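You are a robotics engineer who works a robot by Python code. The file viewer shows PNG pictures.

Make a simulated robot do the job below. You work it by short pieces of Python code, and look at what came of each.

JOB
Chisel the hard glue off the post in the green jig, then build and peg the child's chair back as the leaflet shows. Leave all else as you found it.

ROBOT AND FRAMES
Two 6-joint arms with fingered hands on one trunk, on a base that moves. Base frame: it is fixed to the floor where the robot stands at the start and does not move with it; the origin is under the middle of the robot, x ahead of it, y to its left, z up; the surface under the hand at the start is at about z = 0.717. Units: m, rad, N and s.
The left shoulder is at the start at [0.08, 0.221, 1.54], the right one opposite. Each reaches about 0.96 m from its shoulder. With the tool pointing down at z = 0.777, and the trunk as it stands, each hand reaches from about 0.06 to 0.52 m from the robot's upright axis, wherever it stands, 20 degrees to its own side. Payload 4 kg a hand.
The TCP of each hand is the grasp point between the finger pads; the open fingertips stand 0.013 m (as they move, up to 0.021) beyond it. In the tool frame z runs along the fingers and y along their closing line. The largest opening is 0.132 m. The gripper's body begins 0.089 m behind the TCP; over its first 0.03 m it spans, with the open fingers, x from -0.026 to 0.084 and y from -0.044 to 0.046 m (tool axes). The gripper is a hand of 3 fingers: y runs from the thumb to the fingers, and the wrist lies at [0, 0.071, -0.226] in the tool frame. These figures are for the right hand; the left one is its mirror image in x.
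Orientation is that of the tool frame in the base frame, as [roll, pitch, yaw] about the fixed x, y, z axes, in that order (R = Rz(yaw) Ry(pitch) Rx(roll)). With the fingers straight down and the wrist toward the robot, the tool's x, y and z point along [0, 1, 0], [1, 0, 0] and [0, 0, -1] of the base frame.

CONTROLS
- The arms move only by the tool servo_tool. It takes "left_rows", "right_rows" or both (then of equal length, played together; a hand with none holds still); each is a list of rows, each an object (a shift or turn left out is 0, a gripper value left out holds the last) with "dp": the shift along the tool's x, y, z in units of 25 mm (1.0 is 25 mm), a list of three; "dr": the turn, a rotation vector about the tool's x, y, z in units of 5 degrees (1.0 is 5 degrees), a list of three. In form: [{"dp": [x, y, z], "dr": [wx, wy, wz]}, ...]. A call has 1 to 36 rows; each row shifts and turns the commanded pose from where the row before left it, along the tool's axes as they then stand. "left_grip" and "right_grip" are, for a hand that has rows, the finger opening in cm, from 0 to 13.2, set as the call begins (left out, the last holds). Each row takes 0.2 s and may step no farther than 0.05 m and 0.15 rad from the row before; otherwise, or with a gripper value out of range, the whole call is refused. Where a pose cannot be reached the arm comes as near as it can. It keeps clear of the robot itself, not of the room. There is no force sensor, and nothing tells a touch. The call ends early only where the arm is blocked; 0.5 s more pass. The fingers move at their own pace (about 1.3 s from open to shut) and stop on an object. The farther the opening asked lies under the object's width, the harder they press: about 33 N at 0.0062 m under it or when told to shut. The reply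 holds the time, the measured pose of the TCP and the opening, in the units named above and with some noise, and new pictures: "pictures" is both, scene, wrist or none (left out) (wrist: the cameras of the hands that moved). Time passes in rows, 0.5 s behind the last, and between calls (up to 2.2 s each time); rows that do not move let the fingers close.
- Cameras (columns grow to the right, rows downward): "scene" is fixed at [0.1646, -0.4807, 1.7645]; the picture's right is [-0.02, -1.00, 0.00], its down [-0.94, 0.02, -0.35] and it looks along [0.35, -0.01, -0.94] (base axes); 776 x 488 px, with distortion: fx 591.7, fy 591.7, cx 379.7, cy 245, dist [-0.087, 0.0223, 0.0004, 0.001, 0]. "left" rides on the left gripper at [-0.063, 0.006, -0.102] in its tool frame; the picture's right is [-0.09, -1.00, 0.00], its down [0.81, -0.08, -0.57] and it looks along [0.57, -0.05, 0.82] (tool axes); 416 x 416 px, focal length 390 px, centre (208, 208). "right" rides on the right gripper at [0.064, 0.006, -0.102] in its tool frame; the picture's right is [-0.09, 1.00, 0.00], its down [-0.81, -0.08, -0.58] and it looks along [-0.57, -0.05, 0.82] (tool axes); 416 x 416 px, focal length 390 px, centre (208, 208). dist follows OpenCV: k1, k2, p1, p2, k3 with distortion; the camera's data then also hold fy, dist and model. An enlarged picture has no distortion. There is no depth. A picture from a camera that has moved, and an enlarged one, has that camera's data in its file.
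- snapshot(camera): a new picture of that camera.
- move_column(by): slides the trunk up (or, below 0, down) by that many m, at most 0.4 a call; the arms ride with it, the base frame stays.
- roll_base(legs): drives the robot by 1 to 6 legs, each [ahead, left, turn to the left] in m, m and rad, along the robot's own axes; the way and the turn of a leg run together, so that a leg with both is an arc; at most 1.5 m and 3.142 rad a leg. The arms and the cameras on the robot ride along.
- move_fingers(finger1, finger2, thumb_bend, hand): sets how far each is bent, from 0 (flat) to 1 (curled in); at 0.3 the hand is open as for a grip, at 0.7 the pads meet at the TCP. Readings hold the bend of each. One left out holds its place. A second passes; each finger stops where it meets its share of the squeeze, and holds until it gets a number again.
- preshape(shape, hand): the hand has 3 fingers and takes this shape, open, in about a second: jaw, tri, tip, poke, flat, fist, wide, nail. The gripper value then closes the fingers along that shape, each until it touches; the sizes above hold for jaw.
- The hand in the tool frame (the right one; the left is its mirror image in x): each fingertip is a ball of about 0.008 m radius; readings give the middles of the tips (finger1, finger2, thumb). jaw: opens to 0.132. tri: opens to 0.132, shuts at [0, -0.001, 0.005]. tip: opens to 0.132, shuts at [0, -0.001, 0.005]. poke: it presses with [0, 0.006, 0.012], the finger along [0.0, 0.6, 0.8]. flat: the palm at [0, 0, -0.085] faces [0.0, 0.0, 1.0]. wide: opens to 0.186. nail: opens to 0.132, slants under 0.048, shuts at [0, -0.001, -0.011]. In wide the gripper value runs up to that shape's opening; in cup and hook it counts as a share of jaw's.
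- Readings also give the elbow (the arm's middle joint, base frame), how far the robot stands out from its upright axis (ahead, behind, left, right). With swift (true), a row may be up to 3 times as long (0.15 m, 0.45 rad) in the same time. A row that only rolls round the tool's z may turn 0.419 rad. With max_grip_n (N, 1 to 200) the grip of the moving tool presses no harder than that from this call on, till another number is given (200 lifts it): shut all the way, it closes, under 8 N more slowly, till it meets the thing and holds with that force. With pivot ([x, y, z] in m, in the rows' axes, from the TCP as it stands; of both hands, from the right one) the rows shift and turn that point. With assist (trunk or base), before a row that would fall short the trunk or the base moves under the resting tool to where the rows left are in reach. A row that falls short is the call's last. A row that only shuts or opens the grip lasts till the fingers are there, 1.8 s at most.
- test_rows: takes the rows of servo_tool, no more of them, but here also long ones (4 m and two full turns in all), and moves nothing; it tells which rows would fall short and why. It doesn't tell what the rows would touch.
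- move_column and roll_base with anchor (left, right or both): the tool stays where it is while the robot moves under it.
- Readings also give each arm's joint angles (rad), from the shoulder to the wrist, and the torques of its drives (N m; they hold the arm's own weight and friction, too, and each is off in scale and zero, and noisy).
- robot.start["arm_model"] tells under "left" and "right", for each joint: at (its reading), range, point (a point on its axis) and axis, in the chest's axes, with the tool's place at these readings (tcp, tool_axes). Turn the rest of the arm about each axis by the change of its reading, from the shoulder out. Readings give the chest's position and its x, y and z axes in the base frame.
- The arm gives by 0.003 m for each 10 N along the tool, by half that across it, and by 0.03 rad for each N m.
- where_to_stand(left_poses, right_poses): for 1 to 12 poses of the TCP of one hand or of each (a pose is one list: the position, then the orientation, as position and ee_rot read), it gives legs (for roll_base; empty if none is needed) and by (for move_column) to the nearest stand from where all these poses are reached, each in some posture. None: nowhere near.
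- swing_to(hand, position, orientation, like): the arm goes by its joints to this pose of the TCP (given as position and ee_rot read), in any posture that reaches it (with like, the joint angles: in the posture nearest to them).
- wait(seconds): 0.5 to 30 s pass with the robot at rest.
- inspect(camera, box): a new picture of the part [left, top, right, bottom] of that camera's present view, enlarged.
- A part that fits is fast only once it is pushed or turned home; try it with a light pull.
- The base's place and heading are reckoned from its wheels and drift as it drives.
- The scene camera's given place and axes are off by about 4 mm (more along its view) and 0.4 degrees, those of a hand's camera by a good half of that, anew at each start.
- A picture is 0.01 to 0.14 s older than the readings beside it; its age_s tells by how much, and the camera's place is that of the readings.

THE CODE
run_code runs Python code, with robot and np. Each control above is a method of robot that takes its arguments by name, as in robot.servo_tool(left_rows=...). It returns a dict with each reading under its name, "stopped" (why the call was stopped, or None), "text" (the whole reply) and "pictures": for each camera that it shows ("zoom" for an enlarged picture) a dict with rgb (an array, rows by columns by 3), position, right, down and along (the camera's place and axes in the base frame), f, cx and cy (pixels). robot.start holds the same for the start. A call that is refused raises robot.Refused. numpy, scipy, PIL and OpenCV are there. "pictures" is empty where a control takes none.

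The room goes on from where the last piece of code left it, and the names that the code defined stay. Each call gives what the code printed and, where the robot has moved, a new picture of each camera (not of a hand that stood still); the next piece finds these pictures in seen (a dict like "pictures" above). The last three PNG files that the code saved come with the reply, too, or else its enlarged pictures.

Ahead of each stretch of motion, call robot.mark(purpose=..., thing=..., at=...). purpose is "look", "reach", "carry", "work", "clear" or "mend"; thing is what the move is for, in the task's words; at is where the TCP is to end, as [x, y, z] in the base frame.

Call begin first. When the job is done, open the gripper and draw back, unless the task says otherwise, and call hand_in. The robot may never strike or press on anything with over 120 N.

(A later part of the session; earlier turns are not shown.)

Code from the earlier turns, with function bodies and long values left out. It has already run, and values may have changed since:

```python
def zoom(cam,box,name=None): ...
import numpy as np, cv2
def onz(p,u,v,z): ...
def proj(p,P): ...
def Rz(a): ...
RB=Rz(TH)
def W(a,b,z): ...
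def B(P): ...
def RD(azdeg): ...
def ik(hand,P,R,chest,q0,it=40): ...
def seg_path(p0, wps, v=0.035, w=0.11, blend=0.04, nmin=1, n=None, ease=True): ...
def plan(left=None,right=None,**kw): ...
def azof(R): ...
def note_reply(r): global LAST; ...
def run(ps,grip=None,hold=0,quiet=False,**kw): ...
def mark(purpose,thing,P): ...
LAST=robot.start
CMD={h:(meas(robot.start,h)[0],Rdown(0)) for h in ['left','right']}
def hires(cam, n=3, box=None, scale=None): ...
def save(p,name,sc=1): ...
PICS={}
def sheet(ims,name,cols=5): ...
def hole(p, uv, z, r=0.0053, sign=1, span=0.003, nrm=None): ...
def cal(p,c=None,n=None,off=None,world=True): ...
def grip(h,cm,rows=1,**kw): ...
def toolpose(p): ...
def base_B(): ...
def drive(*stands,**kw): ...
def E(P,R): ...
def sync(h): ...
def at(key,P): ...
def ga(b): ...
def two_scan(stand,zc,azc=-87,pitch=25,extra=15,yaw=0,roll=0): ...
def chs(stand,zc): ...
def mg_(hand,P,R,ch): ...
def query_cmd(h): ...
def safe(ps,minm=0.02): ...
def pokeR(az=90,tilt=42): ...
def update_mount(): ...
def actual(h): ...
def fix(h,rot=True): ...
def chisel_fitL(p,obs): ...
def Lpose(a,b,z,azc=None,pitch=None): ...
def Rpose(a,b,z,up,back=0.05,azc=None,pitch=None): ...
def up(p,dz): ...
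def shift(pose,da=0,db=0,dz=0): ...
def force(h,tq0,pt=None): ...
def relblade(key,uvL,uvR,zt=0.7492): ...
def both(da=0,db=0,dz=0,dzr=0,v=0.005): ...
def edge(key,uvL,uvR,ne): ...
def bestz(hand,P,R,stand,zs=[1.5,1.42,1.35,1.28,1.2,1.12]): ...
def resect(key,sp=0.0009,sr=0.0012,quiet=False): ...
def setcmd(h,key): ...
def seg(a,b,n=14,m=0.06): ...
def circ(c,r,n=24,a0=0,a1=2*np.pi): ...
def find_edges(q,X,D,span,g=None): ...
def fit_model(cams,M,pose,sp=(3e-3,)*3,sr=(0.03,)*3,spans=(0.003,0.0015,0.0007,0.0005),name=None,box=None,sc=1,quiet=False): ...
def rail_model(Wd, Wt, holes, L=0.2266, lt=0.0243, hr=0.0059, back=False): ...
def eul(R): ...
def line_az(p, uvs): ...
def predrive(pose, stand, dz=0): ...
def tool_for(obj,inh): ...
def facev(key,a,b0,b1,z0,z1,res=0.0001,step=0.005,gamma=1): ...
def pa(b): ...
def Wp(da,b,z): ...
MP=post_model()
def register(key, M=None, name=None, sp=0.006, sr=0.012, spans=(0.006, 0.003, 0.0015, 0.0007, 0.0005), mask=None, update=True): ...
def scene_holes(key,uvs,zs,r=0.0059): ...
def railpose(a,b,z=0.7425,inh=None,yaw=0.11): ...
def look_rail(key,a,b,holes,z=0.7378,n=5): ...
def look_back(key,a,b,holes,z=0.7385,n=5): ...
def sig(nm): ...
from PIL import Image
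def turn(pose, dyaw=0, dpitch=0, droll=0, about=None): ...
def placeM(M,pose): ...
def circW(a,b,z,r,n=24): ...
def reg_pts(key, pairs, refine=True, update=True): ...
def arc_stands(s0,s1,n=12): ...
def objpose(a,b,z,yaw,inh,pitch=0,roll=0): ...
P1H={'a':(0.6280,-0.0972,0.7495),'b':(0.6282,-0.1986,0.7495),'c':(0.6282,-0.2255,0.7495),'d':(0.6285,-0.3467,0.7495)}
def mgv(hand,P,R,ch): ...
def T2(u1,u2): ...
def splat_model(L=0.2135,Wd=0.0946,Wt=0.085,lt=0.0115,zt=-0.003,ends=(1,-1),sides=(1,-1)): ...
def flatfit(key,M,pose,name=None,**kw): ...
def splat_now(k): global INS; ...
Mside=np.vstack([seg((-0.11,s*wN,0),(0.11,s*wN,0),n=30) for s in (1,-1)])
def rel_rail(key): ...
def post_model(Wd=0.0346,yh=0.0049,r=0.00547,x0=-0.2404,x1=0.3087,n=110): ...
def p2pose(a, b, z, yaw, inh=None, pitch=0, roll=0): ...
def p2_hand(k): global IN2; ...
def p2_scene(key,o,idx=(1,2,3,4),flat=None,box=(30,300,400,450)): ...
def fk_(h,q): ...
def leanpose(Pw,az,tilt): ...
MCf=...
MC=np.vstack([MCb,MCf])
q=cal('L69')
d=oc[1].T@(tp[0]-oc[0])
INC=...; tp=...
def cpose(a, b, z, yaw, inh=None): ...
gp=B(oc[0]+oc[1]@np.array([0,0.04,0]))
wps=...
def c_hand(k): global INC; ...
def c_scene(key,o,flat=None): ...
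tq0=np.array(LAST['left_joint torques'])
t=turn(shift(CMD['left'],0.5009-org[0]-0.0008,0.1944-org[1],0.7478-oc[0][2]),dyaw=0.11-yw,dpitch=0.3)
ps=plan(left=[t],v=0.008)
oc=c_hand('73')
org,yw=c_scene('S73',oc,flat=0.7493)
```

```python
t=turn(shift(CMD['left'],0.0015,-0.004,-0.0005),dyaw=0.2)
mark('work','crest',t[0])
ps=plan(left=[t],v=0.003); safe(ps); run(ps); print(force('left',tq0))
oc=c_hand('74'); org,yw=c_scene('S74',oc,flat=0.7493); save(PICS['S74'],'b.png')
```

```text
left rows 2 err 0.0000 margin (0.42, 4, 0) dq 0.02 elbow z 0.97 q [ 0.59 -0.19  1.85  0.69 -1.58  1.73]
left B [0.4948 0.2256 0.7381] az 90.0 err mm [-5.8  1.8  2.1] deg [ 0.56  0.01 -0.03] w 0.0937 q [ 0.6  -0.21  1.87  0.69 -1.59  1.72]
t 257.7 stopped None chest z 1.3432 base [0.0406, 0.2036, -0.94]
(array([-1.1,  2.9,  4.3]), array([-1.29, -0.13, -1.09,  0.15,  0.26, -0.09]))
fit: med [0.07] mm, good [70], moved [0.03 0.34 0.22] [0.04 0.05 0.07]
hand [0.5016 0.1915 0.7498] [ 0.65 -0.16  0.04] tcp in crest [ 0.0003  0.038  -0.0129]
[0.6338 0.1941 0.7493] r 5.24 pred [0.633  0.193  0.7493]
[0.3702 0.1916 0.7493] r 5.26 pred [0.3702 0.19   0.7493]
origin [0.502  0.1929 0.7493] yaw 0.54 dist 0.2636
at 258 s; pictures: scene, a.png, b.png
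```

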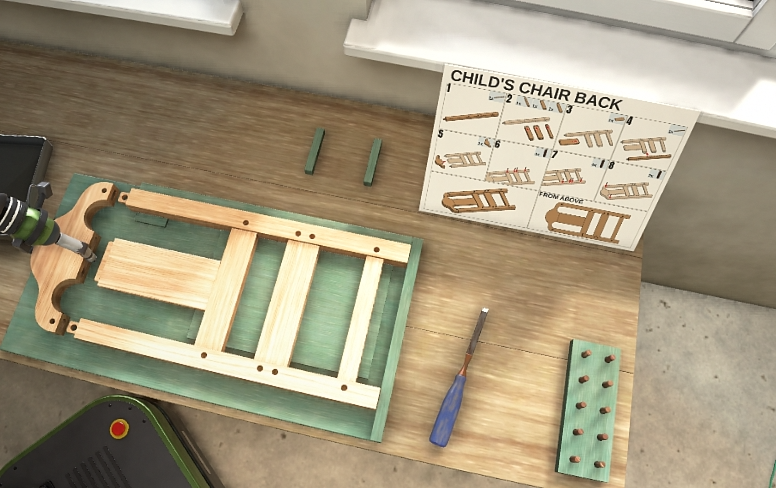

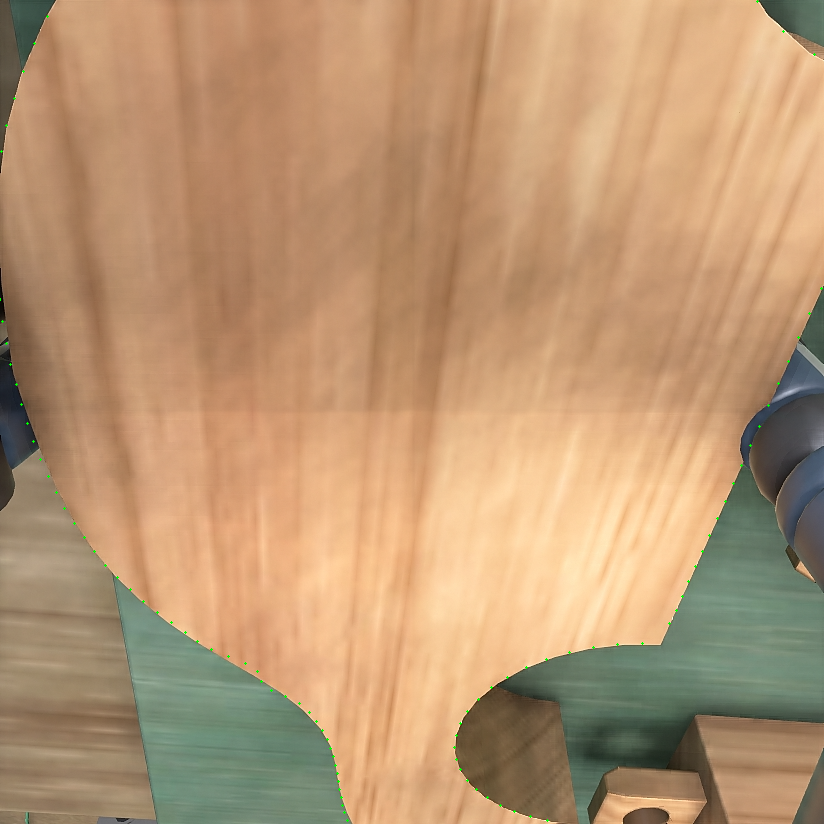

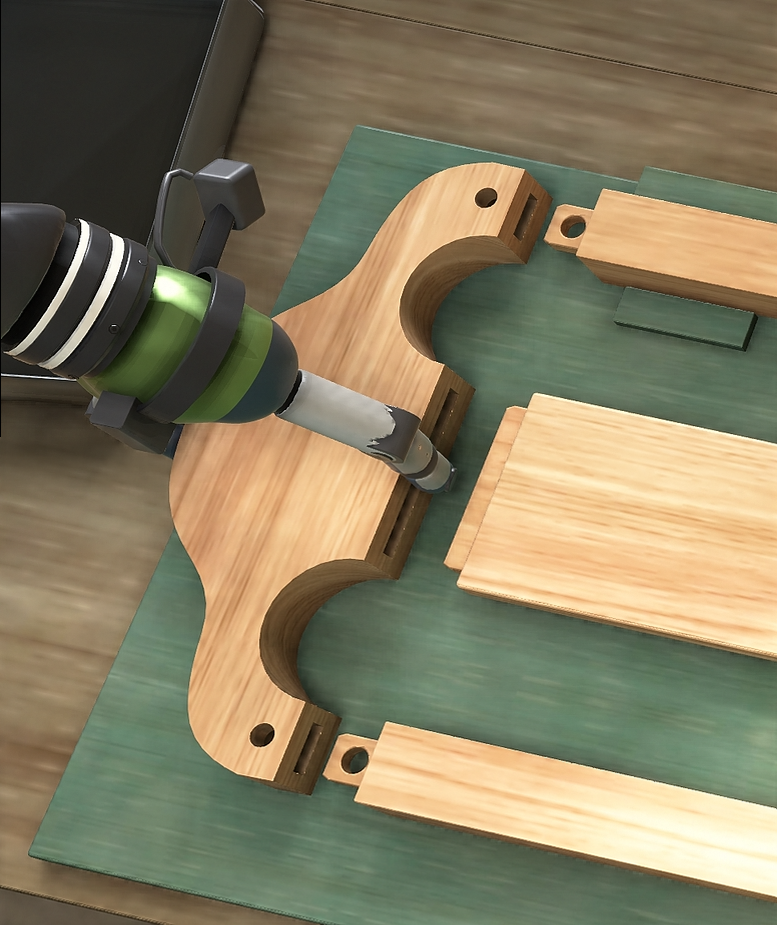

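```python
c=turn(shift(CMD['left'],0,0.0005,0.0008),dyaw=-0.35)
piv=c[0]+c[1]@np.array([0,0.0635,0.005])
t1=shift(turn(c,droll=-11,about=piv),0,0,0.002)
t2=shift(t1,-0.0008,-0.0135,0)
mark('work','crest',shift(t1,0,-0.041)[0])
path=[c,c,c]+seg_path(c,[t1],n=5)+seg_path(t1,[t2],n=5)
ps={'left':path}; safe(ps); run(ps,grip={'left':11.1}); print(LAST['left_fingertips'])
oc=(W(0.502,0.1829,0.7493),RB@Rz(0.005))
PICS['S75']=hires('scene',4,box=(0,150,160,360)); save(PICS['S75'],'b.png')
oc=flatfit('S75',MCf,oc,spans=(0.005,0.003,0.001,0.0005)); org,yw=c_scene('S75',oc,flat=0.7493)
```

```text
left rows 13 err 0.0000 margin (0.34, 4, 7) dq 0.06 elbow z 0.97 q [ 0.69 -0.19  1.85  0.89 -1.63  1.65]
left B [0.4953 0.2155 0.7516] az 89.5 err mm [-4.4  2.6  0.8] deg [ 0.43  0.   -0.15] w 0.1125 q [ 0.7  -0.21  1.87  0.89 -1.64  1.64]
t 260.9 stopped None chest z 1.3432 base [0.0406, 0.2036, -0.94]
[[-0.0132, 0.0641, 0.0048], [0.0115, 0.0642, 0.0047], [-0.0004, -0.0646, 0.0048]]
fit: med [0.096] mm, good [96], moved [-0.15  0.58  0.  ] [-0.   -0.    0.76]
[0.6337 0.1861 0.7493] r 5.25 pred [0.6332 0.1859 0.7493]
[0.3701 0.1812 0.7493] r 5.26 pred [0.3705 0.1811 0.7493]
origin [0.5019 0.1837 0.7493] yaw 1.05 dist 0.2636
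at 261 s; pictures: scene, left, b.png
```

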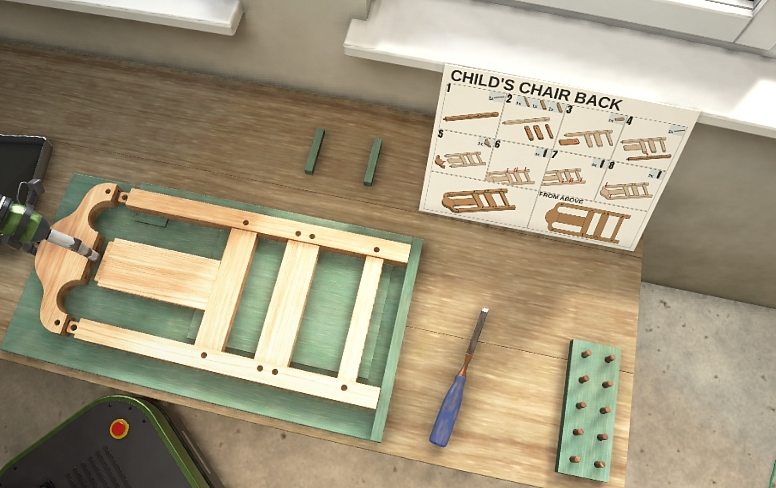

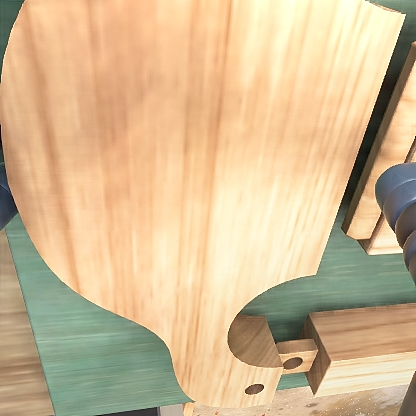

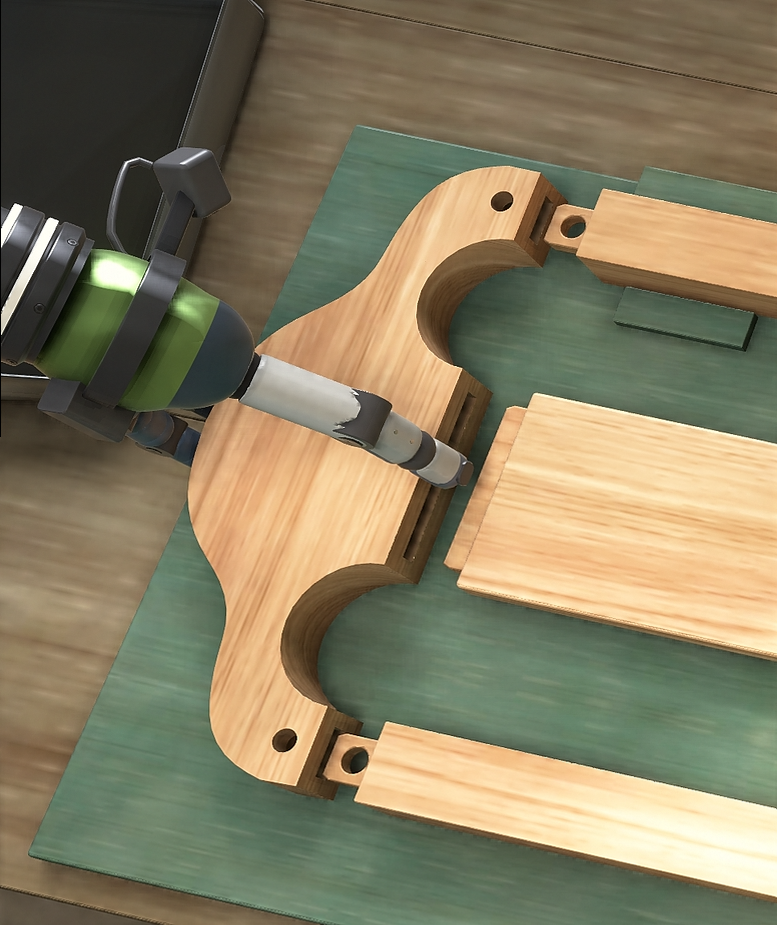

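```python
tq0=np.array(LAST['left_joint torques'])
c=CMD['left']; piv=c[0]+c[1]@np.array([0,0.0635,0.005])
t1=shift(turn(c,dyaw=-1.2,about=piv),0,-0.002,0); t2=shift(t1,0,-0.010,0)
ps={'left':seg_path(c,[t1,t2],v=0.0025,w=0.02,blend=0.002)}; safe(ps); run(ps); print(force('left',tq0))
PICS['S76']=hires('scene',4,box=(0,150,160,360)); save(PICS['S76'],'b.png')
oc=flatfit('S76',MC[(MC[:,1]>-0.012)],(W(0.501,0.173,0.7493),RB@Rz(0.005)),spans=(0.005,0.003,0.001,0.0005)); org,yw=c_scene('S76',oc,flat=0.7493)
```

```text
left rows 7 err 0.0000 margin (0.37, 4, 1) dq 0.02 elbow z 0.97 q [ 0.65 -0.19  1.84  0.89 -1.61  1.66]
left B [0.4936 0.2028 0.7514] az 88.2 err mm [-4.6  1.8  0.6] deg [ 0.32 -0.12 -0.27] w 0.1125 q [ 0.66 -0.21  1.86  0.89 -1.63  1.65]
t 262.6 stopped None chest z 1.3432 base [0.0406, 0.2036, -0.94]
(array([-0.4,  1.1,  0.9]), array([-0.65,  0.35, -0.03, -0.01,  0.07, -0.03]))
fit: med [0.244] mm, good [87], moved [ 0.15 -1.99  0.  ] [ 0.   -0.    0.12]
[0.633  0.1721 0.7493] r 5.25 pred [0.6326 0.1719 0.7493]
[0.3695 0.1702 0.7493] r 5.24 pred [0.3698 0.1701 0.7493]
origin [0.5013 0.1712 0.7493] yaw 0.39 dist 0.2636
at 263 s; pictures: scene, left, b.png
```

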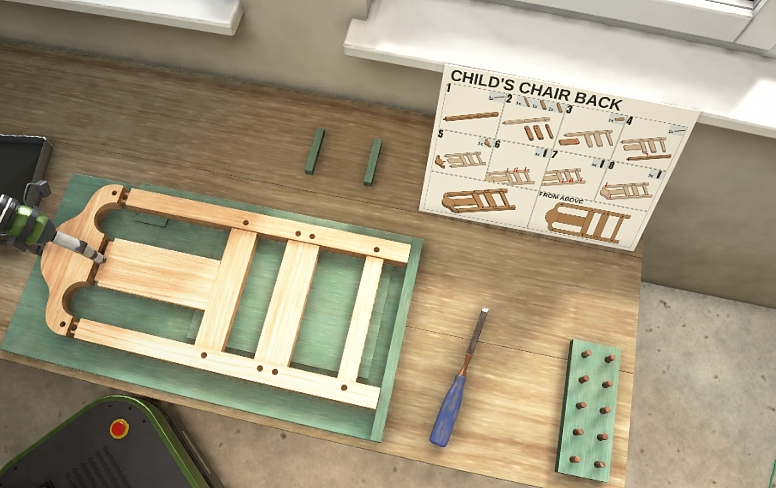

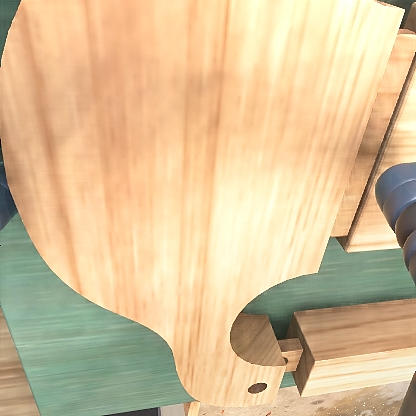

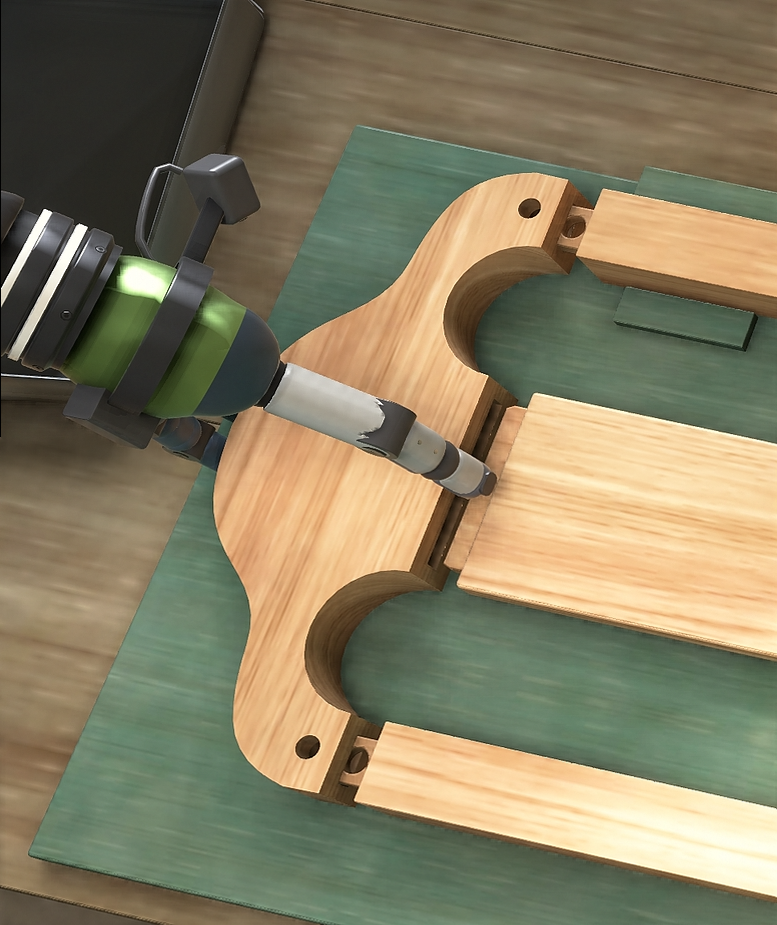

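```python
t=shift(CMD['left'],0,-0.012,0)
ps=plan(left=[t],v=0.004); safe(ps); run(ps); F=force('left',tq0); print(F)
PICS['S77']=hires('scene',4,box=(0,150,160,360))
org,yw=c_scene('S77',(W(0.5011,0.1595,0.7493),RB@Rz(0.004)),flat=0.7493)
if org[1]<0.1605:
    t=shift(CMD['left'],0,-(org[1]-0.1545)-0.005,0)
    ps=plan(left=[t],v=0.003); safe(ps); run(ps); F=force('left',tq0); print(F)
    PICS['S77']=hires('scene',4,box=(0,150,260,380))
    org,yw=c_scene('S77',(W(0.5011,0.155,0.7493),RB@Rz(0.002)),flat=0.7493)
save(PICS['S77'],'b.png')
```

```text
left rows 5 err 0.0000 margin (0.4, 4, 0) dq 0.02 elbow z 0.97 q [ 0.61 -0.19  1.84  0.89 -1.58  1.69]
left B [0.4928 0.1915 0.7486] az 88.2 err mm [-5.2  2.5 -2.2] deg [ 0.32 -0.12 -0.27] w 0.1116 q [ 0.62 -0.21  1.86  0.89 -1.6   1.67]
t 264.1 stopped None chest z 1.3432 base [0.0406, 0.2036, -0.94]
(array([-0.4,  1.3,  1.4]), array([-0.28, -0.04, -0.43,  0.13,  0.17,  0.  ]))
[0.6324 0.1589 0.7493] r 5.25 pred [0.6325 0.16   0.7493]
[0.3689 0.1593 0.7493] r 5.26 pred [0.3697 0.159  0.7493]
origin [0.5007 0.1591 0.7493] yaw -0.08 dist 0.2636
left rows 5 err 0.0000 margin (0.43, 4, 0) dq 0.02 elbow z 0.97 q [ 0.58 -0.18  1.84  0.88 -1.56  1.71]
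left B [0.4928 0.1813 0.7499] az 88.2 err mm [-5.1  1.9 -0.9] deg [ 0.32 -0.12 -0.27] w 0.112 q [ 0.59 -0.2   1.86  0.88 -1.57  1.69]
t 265.9 stopped None chest z 1.3453 base [0.0406, 0.2037, -0.94]
(array([-0.7,  2.5, -0.3]), array([-0.7 ,  0.99,  0.22,  0.49,  0.22, -0.04]))
[0.6325 0.1552 0.7493] r 5.24 pred [0.6325 0.1553 0.7493]
[0.3689 0.1543 0.7493] r 5.25 pred [0.3697 0.1547 0.7493]
origin [0.5007 0.1548 0.7493] yaw 0.19 dist 0.2636
at 266 s; pictures: scene, left, b.png
```

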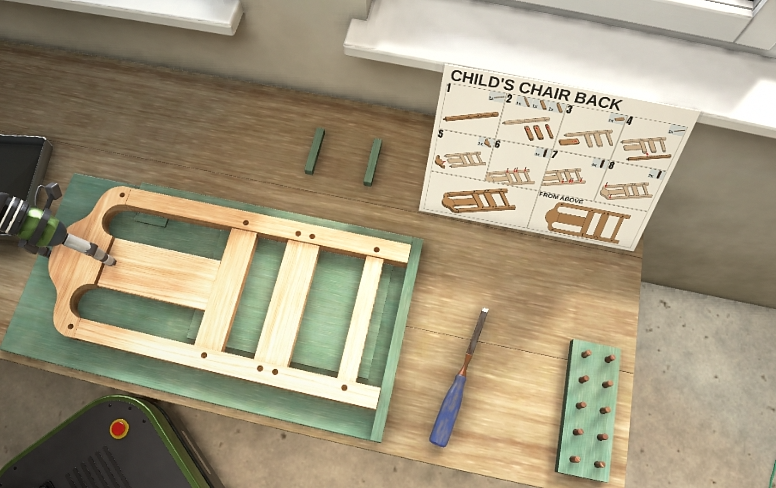

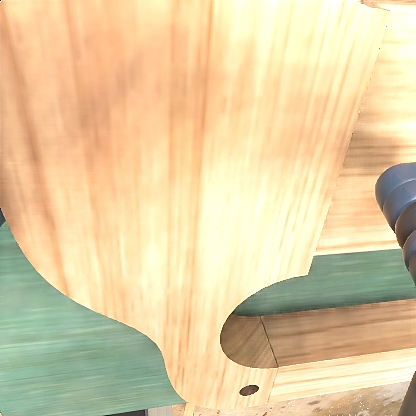

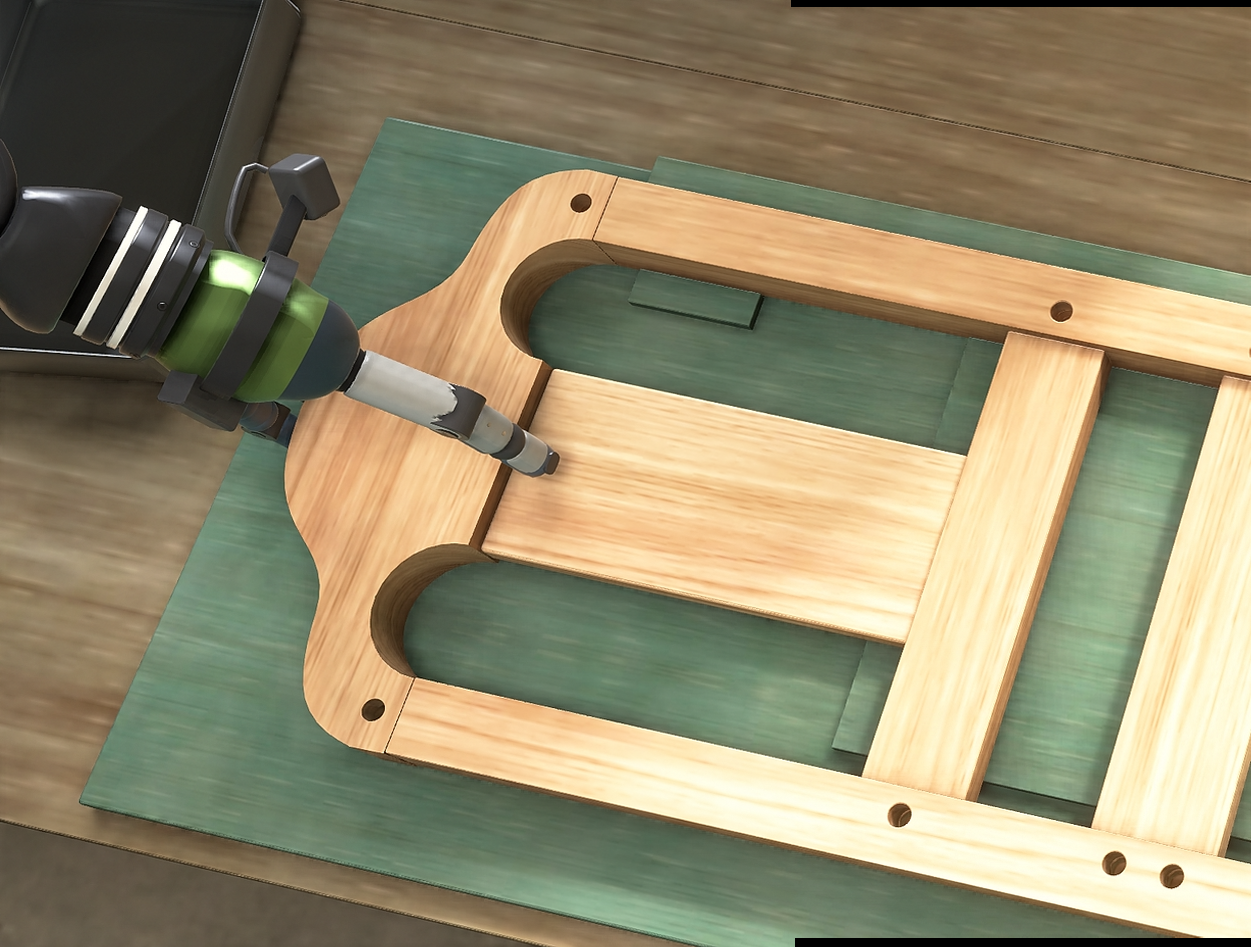

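```python
print(LAST['left_fingertips'],LAST['left_bend'])
ims=[]
for P in [W(0.6325,0.148,0.7493),W(0.369,0.148,0.7493),W(0.455,0.142,0.745)]:
    uv=proj(cal(dict(robot.start['pictures']['scene'],cam='scene')),P[None])[0]
    p=zoom('scene',(uv[0]-20,uv[1]-20,uv[0]+20,uv[1]+20)); ims.append(Image.fromarray(p['rgb']).resize((520,520),Image.LANCZOS)); print(p['rgb'].shape)
sheet(ims,'a.png',3)
PICS['L77']=hires('left',3); save(PICS['L77'],'b.png')
```

```text
[[-0.0116, 0.0641, 0.0055], [0.0122, 0.0646, 0.0046], [-0.0004, -0.0646, 0.0048]] [0.35, 0.35, 0.36]
(487, 776, 3)
(487, 776, 3)
(487, 776, 3)
at 266 s; pictures: a.png, b.png
```

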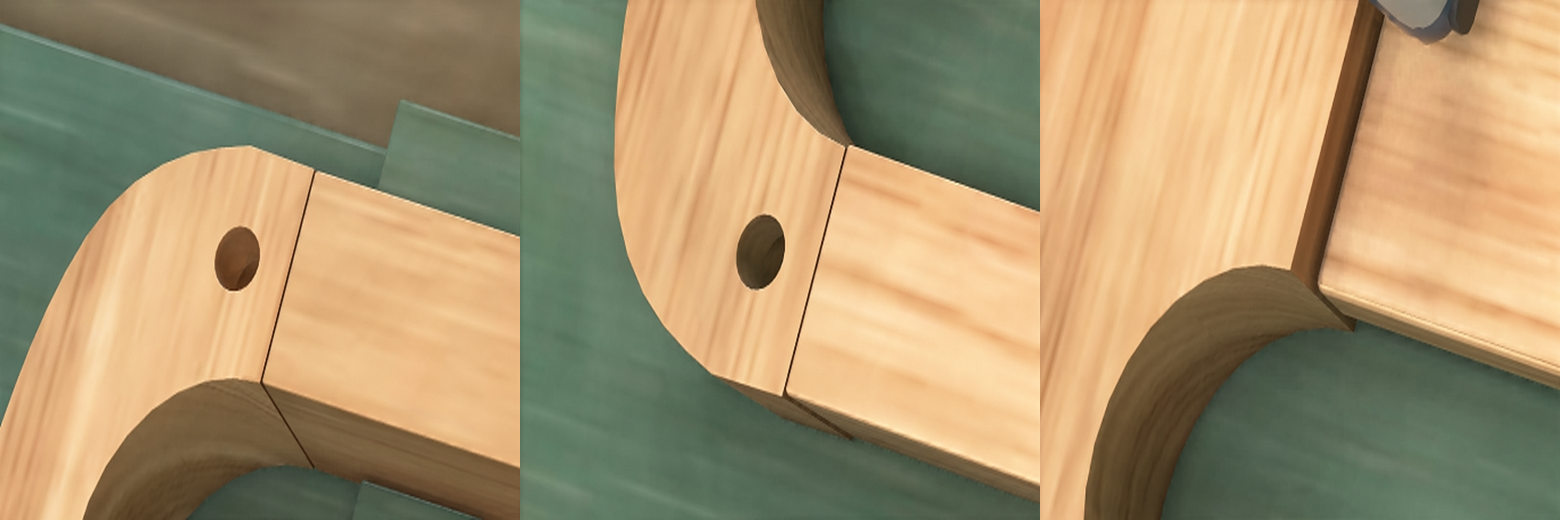

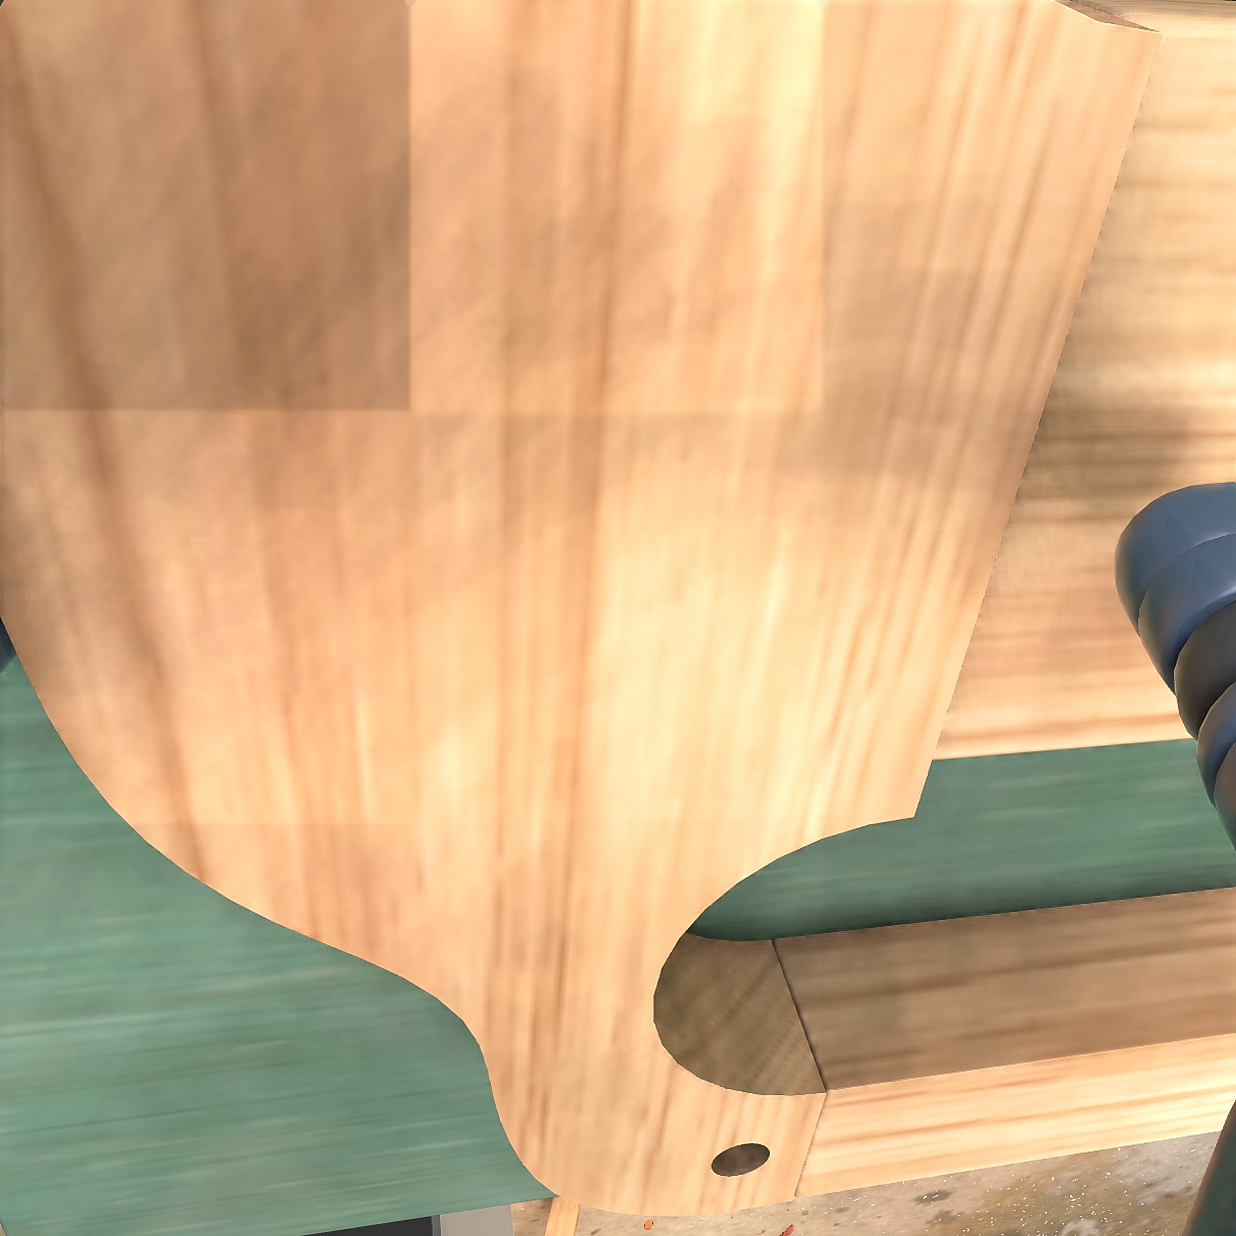

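```python
t=shift(CMD['left'],0,-0.007,0)
ps=plan(left=[t],v=0.003); safe(ps); run(ps); F=force('left',tq0); print(F)
PICS['S78']=hires('scene',4,box=(30,150,420,420))
org,yw=c_scene('S78',(W(0.5011,0.155,0.7493),RB@Rz(0.002)),flat=0.7493)
Hp=scene_holes('S78',at('S78',np.array([W(*P1H[k]) for k in 'abcd'])),[0.7495]*4,r=0.00547)
Hq=scene_holes('S78',at('S78',np.array([W(0.3752,b,0.7495) for b in (-0.0978,-0.199,-0.2259,-0.3471)])),[0.7495]*4,r=0.00547)
save(PICS['S78'],'b.png')
PICS['S78p']=hires('scene',6,box=(545,325,635,488)); save(PICS['S78p'],'a.png')
```

```text
left rows 4 err 0.0000 margin (0.45, 4, 0) dq 0.02 elbow z 0.97 q [ 0.56 -0.18  1.83  0.88 -1.54  1.72]
left B [0.4934 0.1782 0.7501] az 88.5 err mm [-4.5  5.9 -0.7] deg [ 0.61 -0.01  0.01] w 0.1123 q [ 0.57 -0.2   1.85  0.87 -1.56  1.71]
t 267.3 stopped None chest z 1.3436 base [0.0406, 0.2037, -0.938]
(array([-1.1, 12.3, -0.6]), array([-3.39,  2.22,  0.52,  2.61,  0.59, -0.18]))
[0.6325 0.1547 0.7493] r 5.28 pred [0.6325 0.1553 0.7493]
[0.3689 0.1539 0.7493] r 5.28 pred [0.3697 0.1547 0.7493]
origin [0.5007 0.1543 0.7493] yaw 0.18 dist 0.2635
[ 0.628  -0.0977  0.7495] r 5.46 e 0.06
[ 0.6283 -0.1991  0.7495] r 5.47 e 0.04
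[ 0.6283 -0.226   0.7495] r 5.47 e 0.05
[ 0.6285 -0.3472  0.7495] r 5.45 e 0.04
[ 0.375  -0.0985  0.7495] r 5.41 e 0.05
[ 0.3752 -0.1998  0.7495] r 5.41 e 0.03
[ 0.3753 -0.2267  0.7495] r 5.40 e 0.04
[ 0.3755 -0.3478  0.7495] r 5.40 e 0.03
at 267 s; pictures: scene, left, a.png
```

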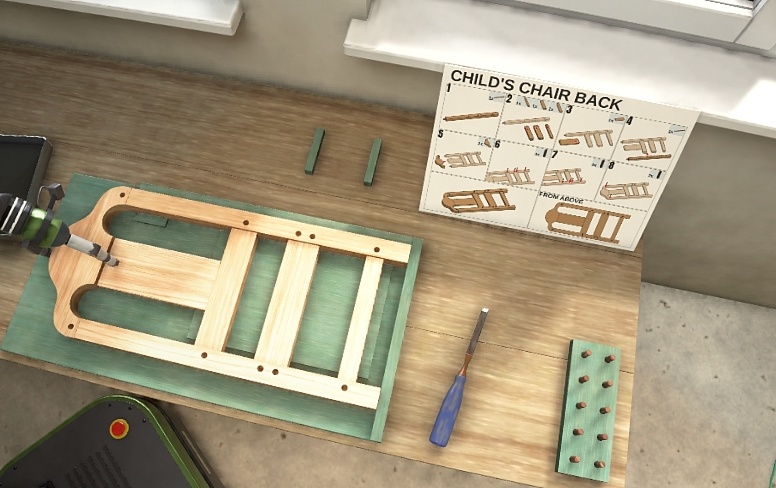

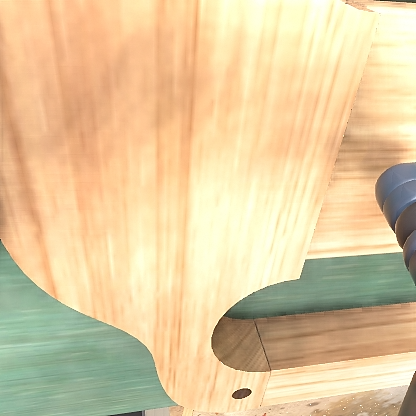

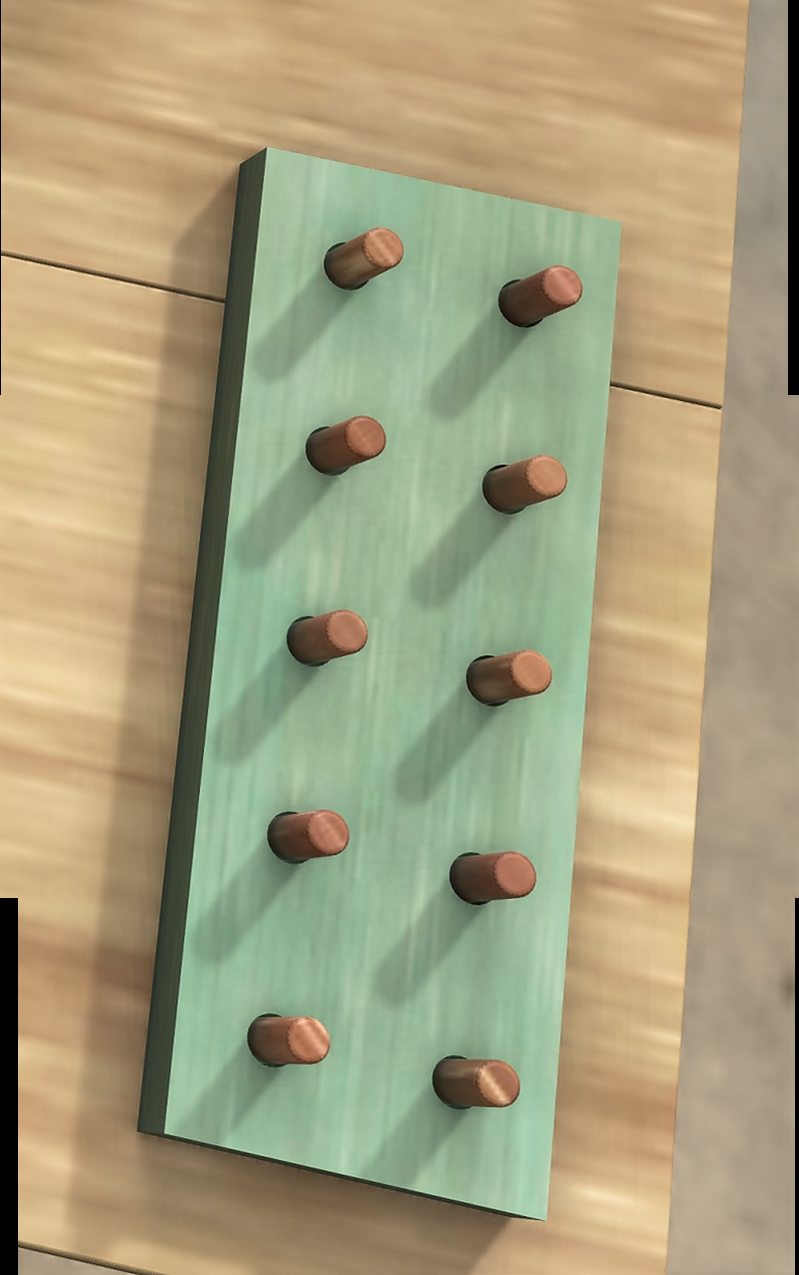

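```python
HOL={'1a':(0.6280,-0.0977),'1b':(0.6283,-0.1991),'1c':(0.6283,-0.2260),'1d':(0.6285,-0.3472),'2a':(0.3750,-0.0985),'2b':(0.3752,-0.1998),'2c':(0.3753,-0.2267),'2d':(0.3755,-0.3478),'c1':(0.6325,0.1547),'c2':(0.3689,0.1539)}
TG=[('1a',HOL['1a']),('1d',HOL['1d']),('2a',HOL['2a']),('2d',HOL['2d']),('c1',HOL['c1']),('c2',HOL['c2']),('pf',(0.522,-0.786)),('pn',(0.343,-0.7445))]
def qseed(d): return np.array([0,0.2,0,1.4,-0.5,-1.2,-2.3])
def scan(stand,zc,rels=(120,135,150,160)):
    ch=chs(stand,zc); shd=B(ch[0]+ch[1]@np.array([0.0755,-0.2187,0])); out=[]
    for nm,(a,b) in TG:
        d=np.degrees(np.arctan2(b-shd[1],a-shd[0])); bestm=(-1,0)
        for r in rels:
            m=9
            for z in (0.755,0.815):
                s=qseed(0); s[0]=-np.radians(d-stand[2])
                q,e,mg=ik('right',W(a,b,z),RD(d+r),ch,s); m=min(m,mg.min() if e<1e-4 else -1)
            if m>bestm[0]: bestm=(m,d+r)
        out.append('%s %.2f/%d'%(nm,*bestm))
    return out
for zc in (1.344,):
  for st in [(0,-0.2,30),(0,-0.15,30),(0,-0.15,20),(0,-0.1,20),(0,-0.1,10),(0,-0.05,10),(0,-0.2,15),(0,-0.25,15),(0,-0.1,30)]:
    print(zc,st,scan(st,zc))
```

```text
1.344 (0, -0.2, 30) ['1a 0.63/164', '1d 0.58/135', '2a 0.41/187', '2d 0.22/120', 'c1 0.40/198', 'c2 0.65/204', 'pf 0.54/68', 'pn 0.32/52']
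1.344 (0, -0.15, 30) ['1a 0.61/159', '1d 0.58/129', '2a 0.37/166', '2d 0.23/106', 'c1 0.71/180', 'c2 0.61/202', 'pf 0.49/65', 'pn 0.26/49']
1.344 (0, -0.15, 20) ['1a 0.65/161', '1d 0.60/132', '2a 0.42/181', '2d 0.26/115', 'c1 0.36/205', 'c2 0.65/200', 'pf 0.72/84', 'pn 0.50/69']
1.344 (0, -0.1, 20) ['1a 0.63/155', '1d 0.60/126', '2a 0.38/159', '2d 0.28/103', 'c1 0.65/177', 'c2 0.60/198', 'pf 0.67/66', 'pn 0.46/52']
1.344 (0, -0.1, 10) ['1a 0.67/157', '1d 0.63/130', '2a 0.44/173', '2d 0.33/110', 'c1 0.22/201', 'c2 0.64/196', 'pf 0.80/84', 'pn 0.61/71']
1.344 (0, -0.05, 10) ['1a 0.65/152', '1d 0.63/124', '2a 0.38/151', '2d 0.36/99', 'c1 0.55/188', 'c2 0.60/193', 'pf 0.55/97', 'pn 0.65/69']
1.344 (0, -0.2, 15) ['1a 0.70/165', '1d 0.61/140', '2a 0.55/185', '2d 0.30/130', 'c1 -1.00/0', 'c2 0.73/201', 'pf 0.67/89', 'pn 0.56/75']
1.344 (0, -0.25, 15) ['1a 0.74/170', '1d 0.62/145', '2a 0.56/190', '2d 0.32/141', 'c1 -1.00/0', 'c2 0.71/203', 'pf 0.63/93', 'pn 0.53/79']
1.344 (0, -0.1, 30) ['1a 0.60/153', '1d 0.59/122', '2a 0.30/158', '2d 0.25/93', 'c1 0.75/176', 'c2 0.58/200', 'pf 0.44/62', 'pn 0.21/48']
at 267 s; pictures: none, as the robot has not moved
```

```python
S4=(0,-0.13,18)
c=CMD['left']; park=E(W(0.47,0.34,0.83),RD(120))
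mark('clear','crest',park[0])
ps=plan(left=[shift(c,0,0.018,0.004),shift(c,0,0.024,0.05),park],v=0.03,blend=0.02); safe(ps); run(ps)
mark('reach','peg',W(0.522,-0.7445,0.757))
drive(S4); sync('left'); sync('right')
r=robot.preshape(shape='tri',hand='right'); note_reply(r)
print(LAST['right_fingertips'],LAST['right_width'],LAST['right_bend'])
PICS['R79']=hires('right',2); save(PICS['R79'],'a.png'); print(base_B())
```

```text
left rows 9 err 0.0000 margin (0.31, 2, 8) dq 0.08 elbow z 0.97 q [ 0.98 -0.34  2.25  0.68 -1.69  1.96]
left B [0.4595 0.3382 0.8289] az 119.2 err mm [-6.1  1.3 -1.1] deg [ 0.29  0.03 -0.05] w 0.1118 q [ 1.01 -0.35  2.26  0.68 -1.7   1.94]
t 269.7 stopped None chest z 1.3447 base [0.0406, 0.2036, -0.94]
legs [[0.068, -0.343, 1.005]] base (np.float64(0.0022), np.float64(-0.1269), 19.43)
left B [0.123  0.3463 0.8298] az 177.7 err mm [-2.  -2.5 -0.2] deg [ 0.13  0.37 -0.57] w 0.1118 q [ 1.   -0.35  2.26  0.68 -1.7   1.94]
right B [ 0.5799 -0.4294  0.816 ] az 112.6 err mm [-4.6 -1.1  1.6] deg [-0.04  0.11 -0.33] w 0.052 q [ 0.46  0.12  1.75 -0.59 -1.48 -2.17]
t 272.8 stopped None chest z 1.3438 base [-0.0368, -0.1188, 0.09]
[[0.0119, 0.0722, 0.0063], [-0.012, 0.0725, 0.0068], [-0.0006, -0.074, 0.0048]] 0.131 [0.31, 0.31, 0.3]
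(np.float64(0.0021), np.float64(-0.127), 19.31)
at 274 s; pictures: scene, right, left, a.png
```

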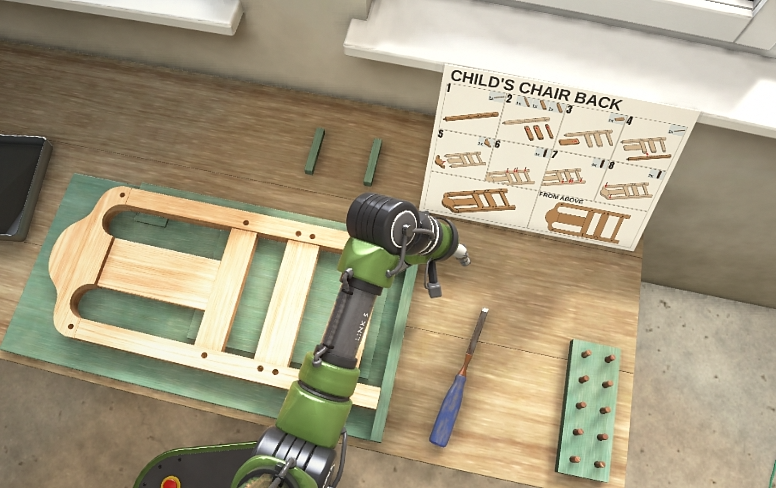

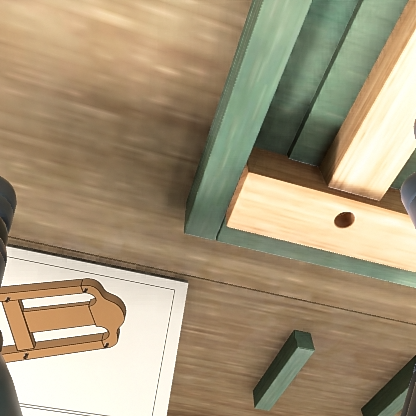

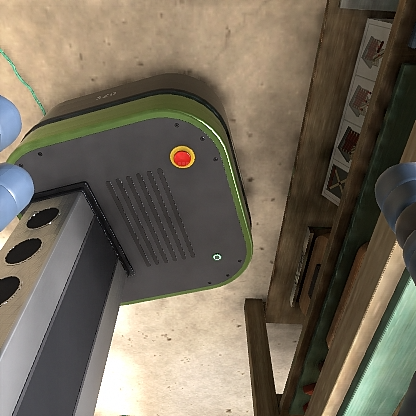

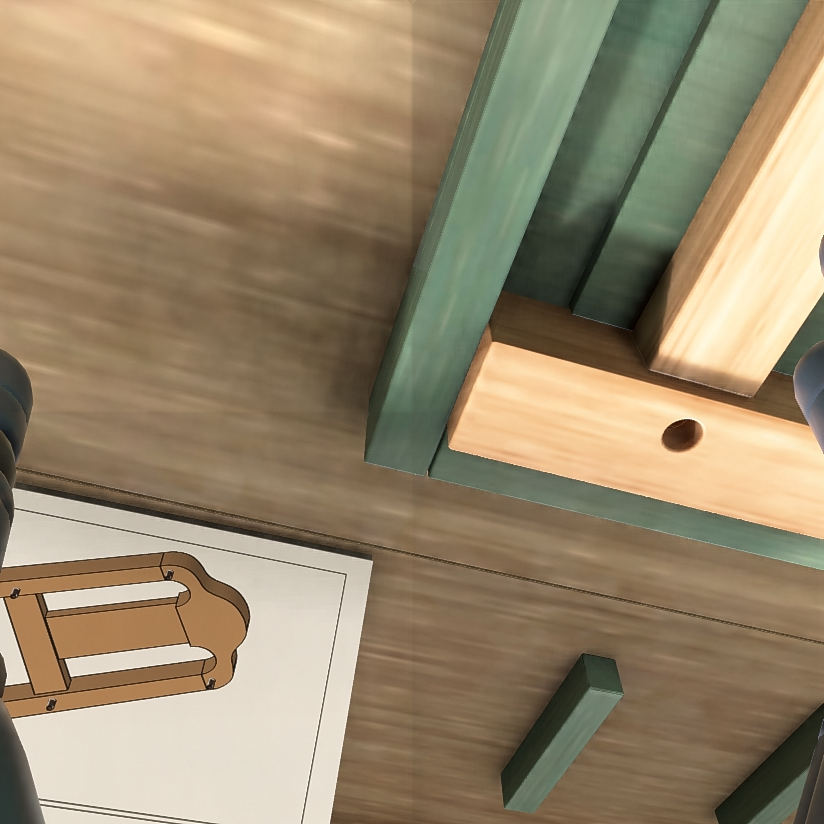

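```python
reg_pts('R79',[((683,435),(*HOL['1d'],0.7495),0.00547)])
MPb=MP[((MP[:,:3]@RB)[:,1]<-0.28)&(MP[:,2]>0.745)].copy(); MPb[:,:3]+=W(0.0003,-0.0005,0)
nr2=(W(0.502,-0.3475,0.7433),RB@Rz(np.radians(0.13)))
MR=np.vstack([placeM(Mside[Mside[:,0]>0.02],nr2),circW(*HOL['1d'],0.7495,0.00547),MPb])
register('R79',M=MR,name='a.png',spans=(0.003,0.002,0.001,0.0005)); print(base_B())
tops=[(383,247),(562,285),(366,436),(546,476),(347,631),(531,671),(329,831),(515,874),(310,1038),(498,1082)]
bases=[(348,265),(523,302),(330,450),(507,488),(312,640),(491,680),(292,837),(474,878),(272,1040),(458,1082)]
q=cal('S78p'); PEG=[]
for t_,b_ in zip(tops,bases):
    c,rr,e,_=hole(q,t_,0.757,r=0.0048,sign=-1,span=0.0015)
    PEG.append(B(onz(q,*t_,0.757))); print(PEG[-1].round(4),B(onz(q,*b_,0.728)).round(4))
```

```text
shift [ -2.9 -11.6   0. ] yaw 0.00 res [[0.0, 0.0]]
epoch 9 [  3.7 -15.6] 0.7
fit: med [0.066] mm, good [82], moved [-0.48 -2.01  2.3 ] [-0.4   0.01  0.55]
epoch 9 [ 8.4 -9.4] 0.15
(np.float64(0.0024), np.float64(-0.1314), 18.76)
[ 0.5214 -0.7448  0.757 ] [ 0.5224 -0.746   0.728 ]
[ 0.5215 -0.7866  0.757 ] [ 0.5226 -0.788   0.728 ]
[ 0.4767 -0.745   0.757 ] [ 0.4775 -0.746   0.728 ]
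[ 0.4766 -0.7865  0.757 ] [ 0.4777 -0.7879  0.728 ]
[ 0.4319 -0.745   0.757 ] [ 0.4328 -0.7462  0.728 ]
[ 0.4321 -0.7866  0.757 ] [ 0.4327 -0.7879  0.728 ]
[ 0.3875 -0.7453  0.757 ] [ 0.3877 -0.7461  0.728 ]
[ 0.3873 -0.7868  0.757 ] [ 0.3877 -0.7879  0.728 ]
[ 0.3429 -0.7454  0.757 ] [ 0.3427 -0.7461  0.728 ]
[ 0.3428 -0.7867  0.757 ] [ 0.3429 -0.7881  0.728 ]
at 274 s; pictures: a.png
```

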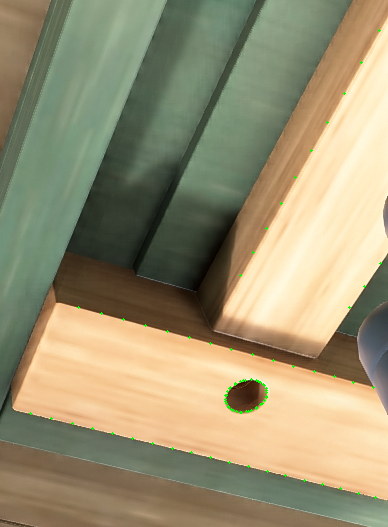

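```python
setcmd('right','R79')
PEGP=[(0.5222+0*i,0) for i in range(0)]
PEGP=[(a,b) for a in (0.5222,0.4773,0.4325,0.3876,0.3428) for b in (-0.7457,-0.7875)]
hov=E(W(*PEGP[0],0.779),RD(66))
ps=plan(right=[E(W(0.535,-0.70,0.805),RD(72)),hov],v=0.035,blend=0.04); safe(ps); run(ps,grip={'right':2.4})
print(LAST['right_fingertips'],LAST['right_bend'])
PICS['R80']=hires('right',2); save(PICS['R80'],'a.png'); tp=toolpose('R80'); print(B(tp[0]),azof(tp[1]))
```

```text
right rows 11 err 0.0000 margin (0.52, 4, 5) dq 0.10 elbow z 0.98 q [ 1.06  0.48  1.12 -0.67 -1.4  -1.84]
right B [ 0.5102 -0.7409  0.7791] az 66.1 err mm [-0.1 -1.   0.1] deg [-0.08  0.04  0.21] w 0.0239 q [ 1.06  0.47  1.16 -0.67 -1.41 -1.86]
t 277.2 stopped None chest z 1.3431 base [-0.0369, -0.1189, 0.088]
[[0.0125, 0.0201, 0.0054], [-0.0126, 0.0193, 0.0055], [0.0002, -0.0216, 0.0039]] [0.63, 0.63, 0.62]
[ 0.5224 -0.7452  0.7808] 66.14790311415452
at 277 s; pictures: scene, right, a.png
```

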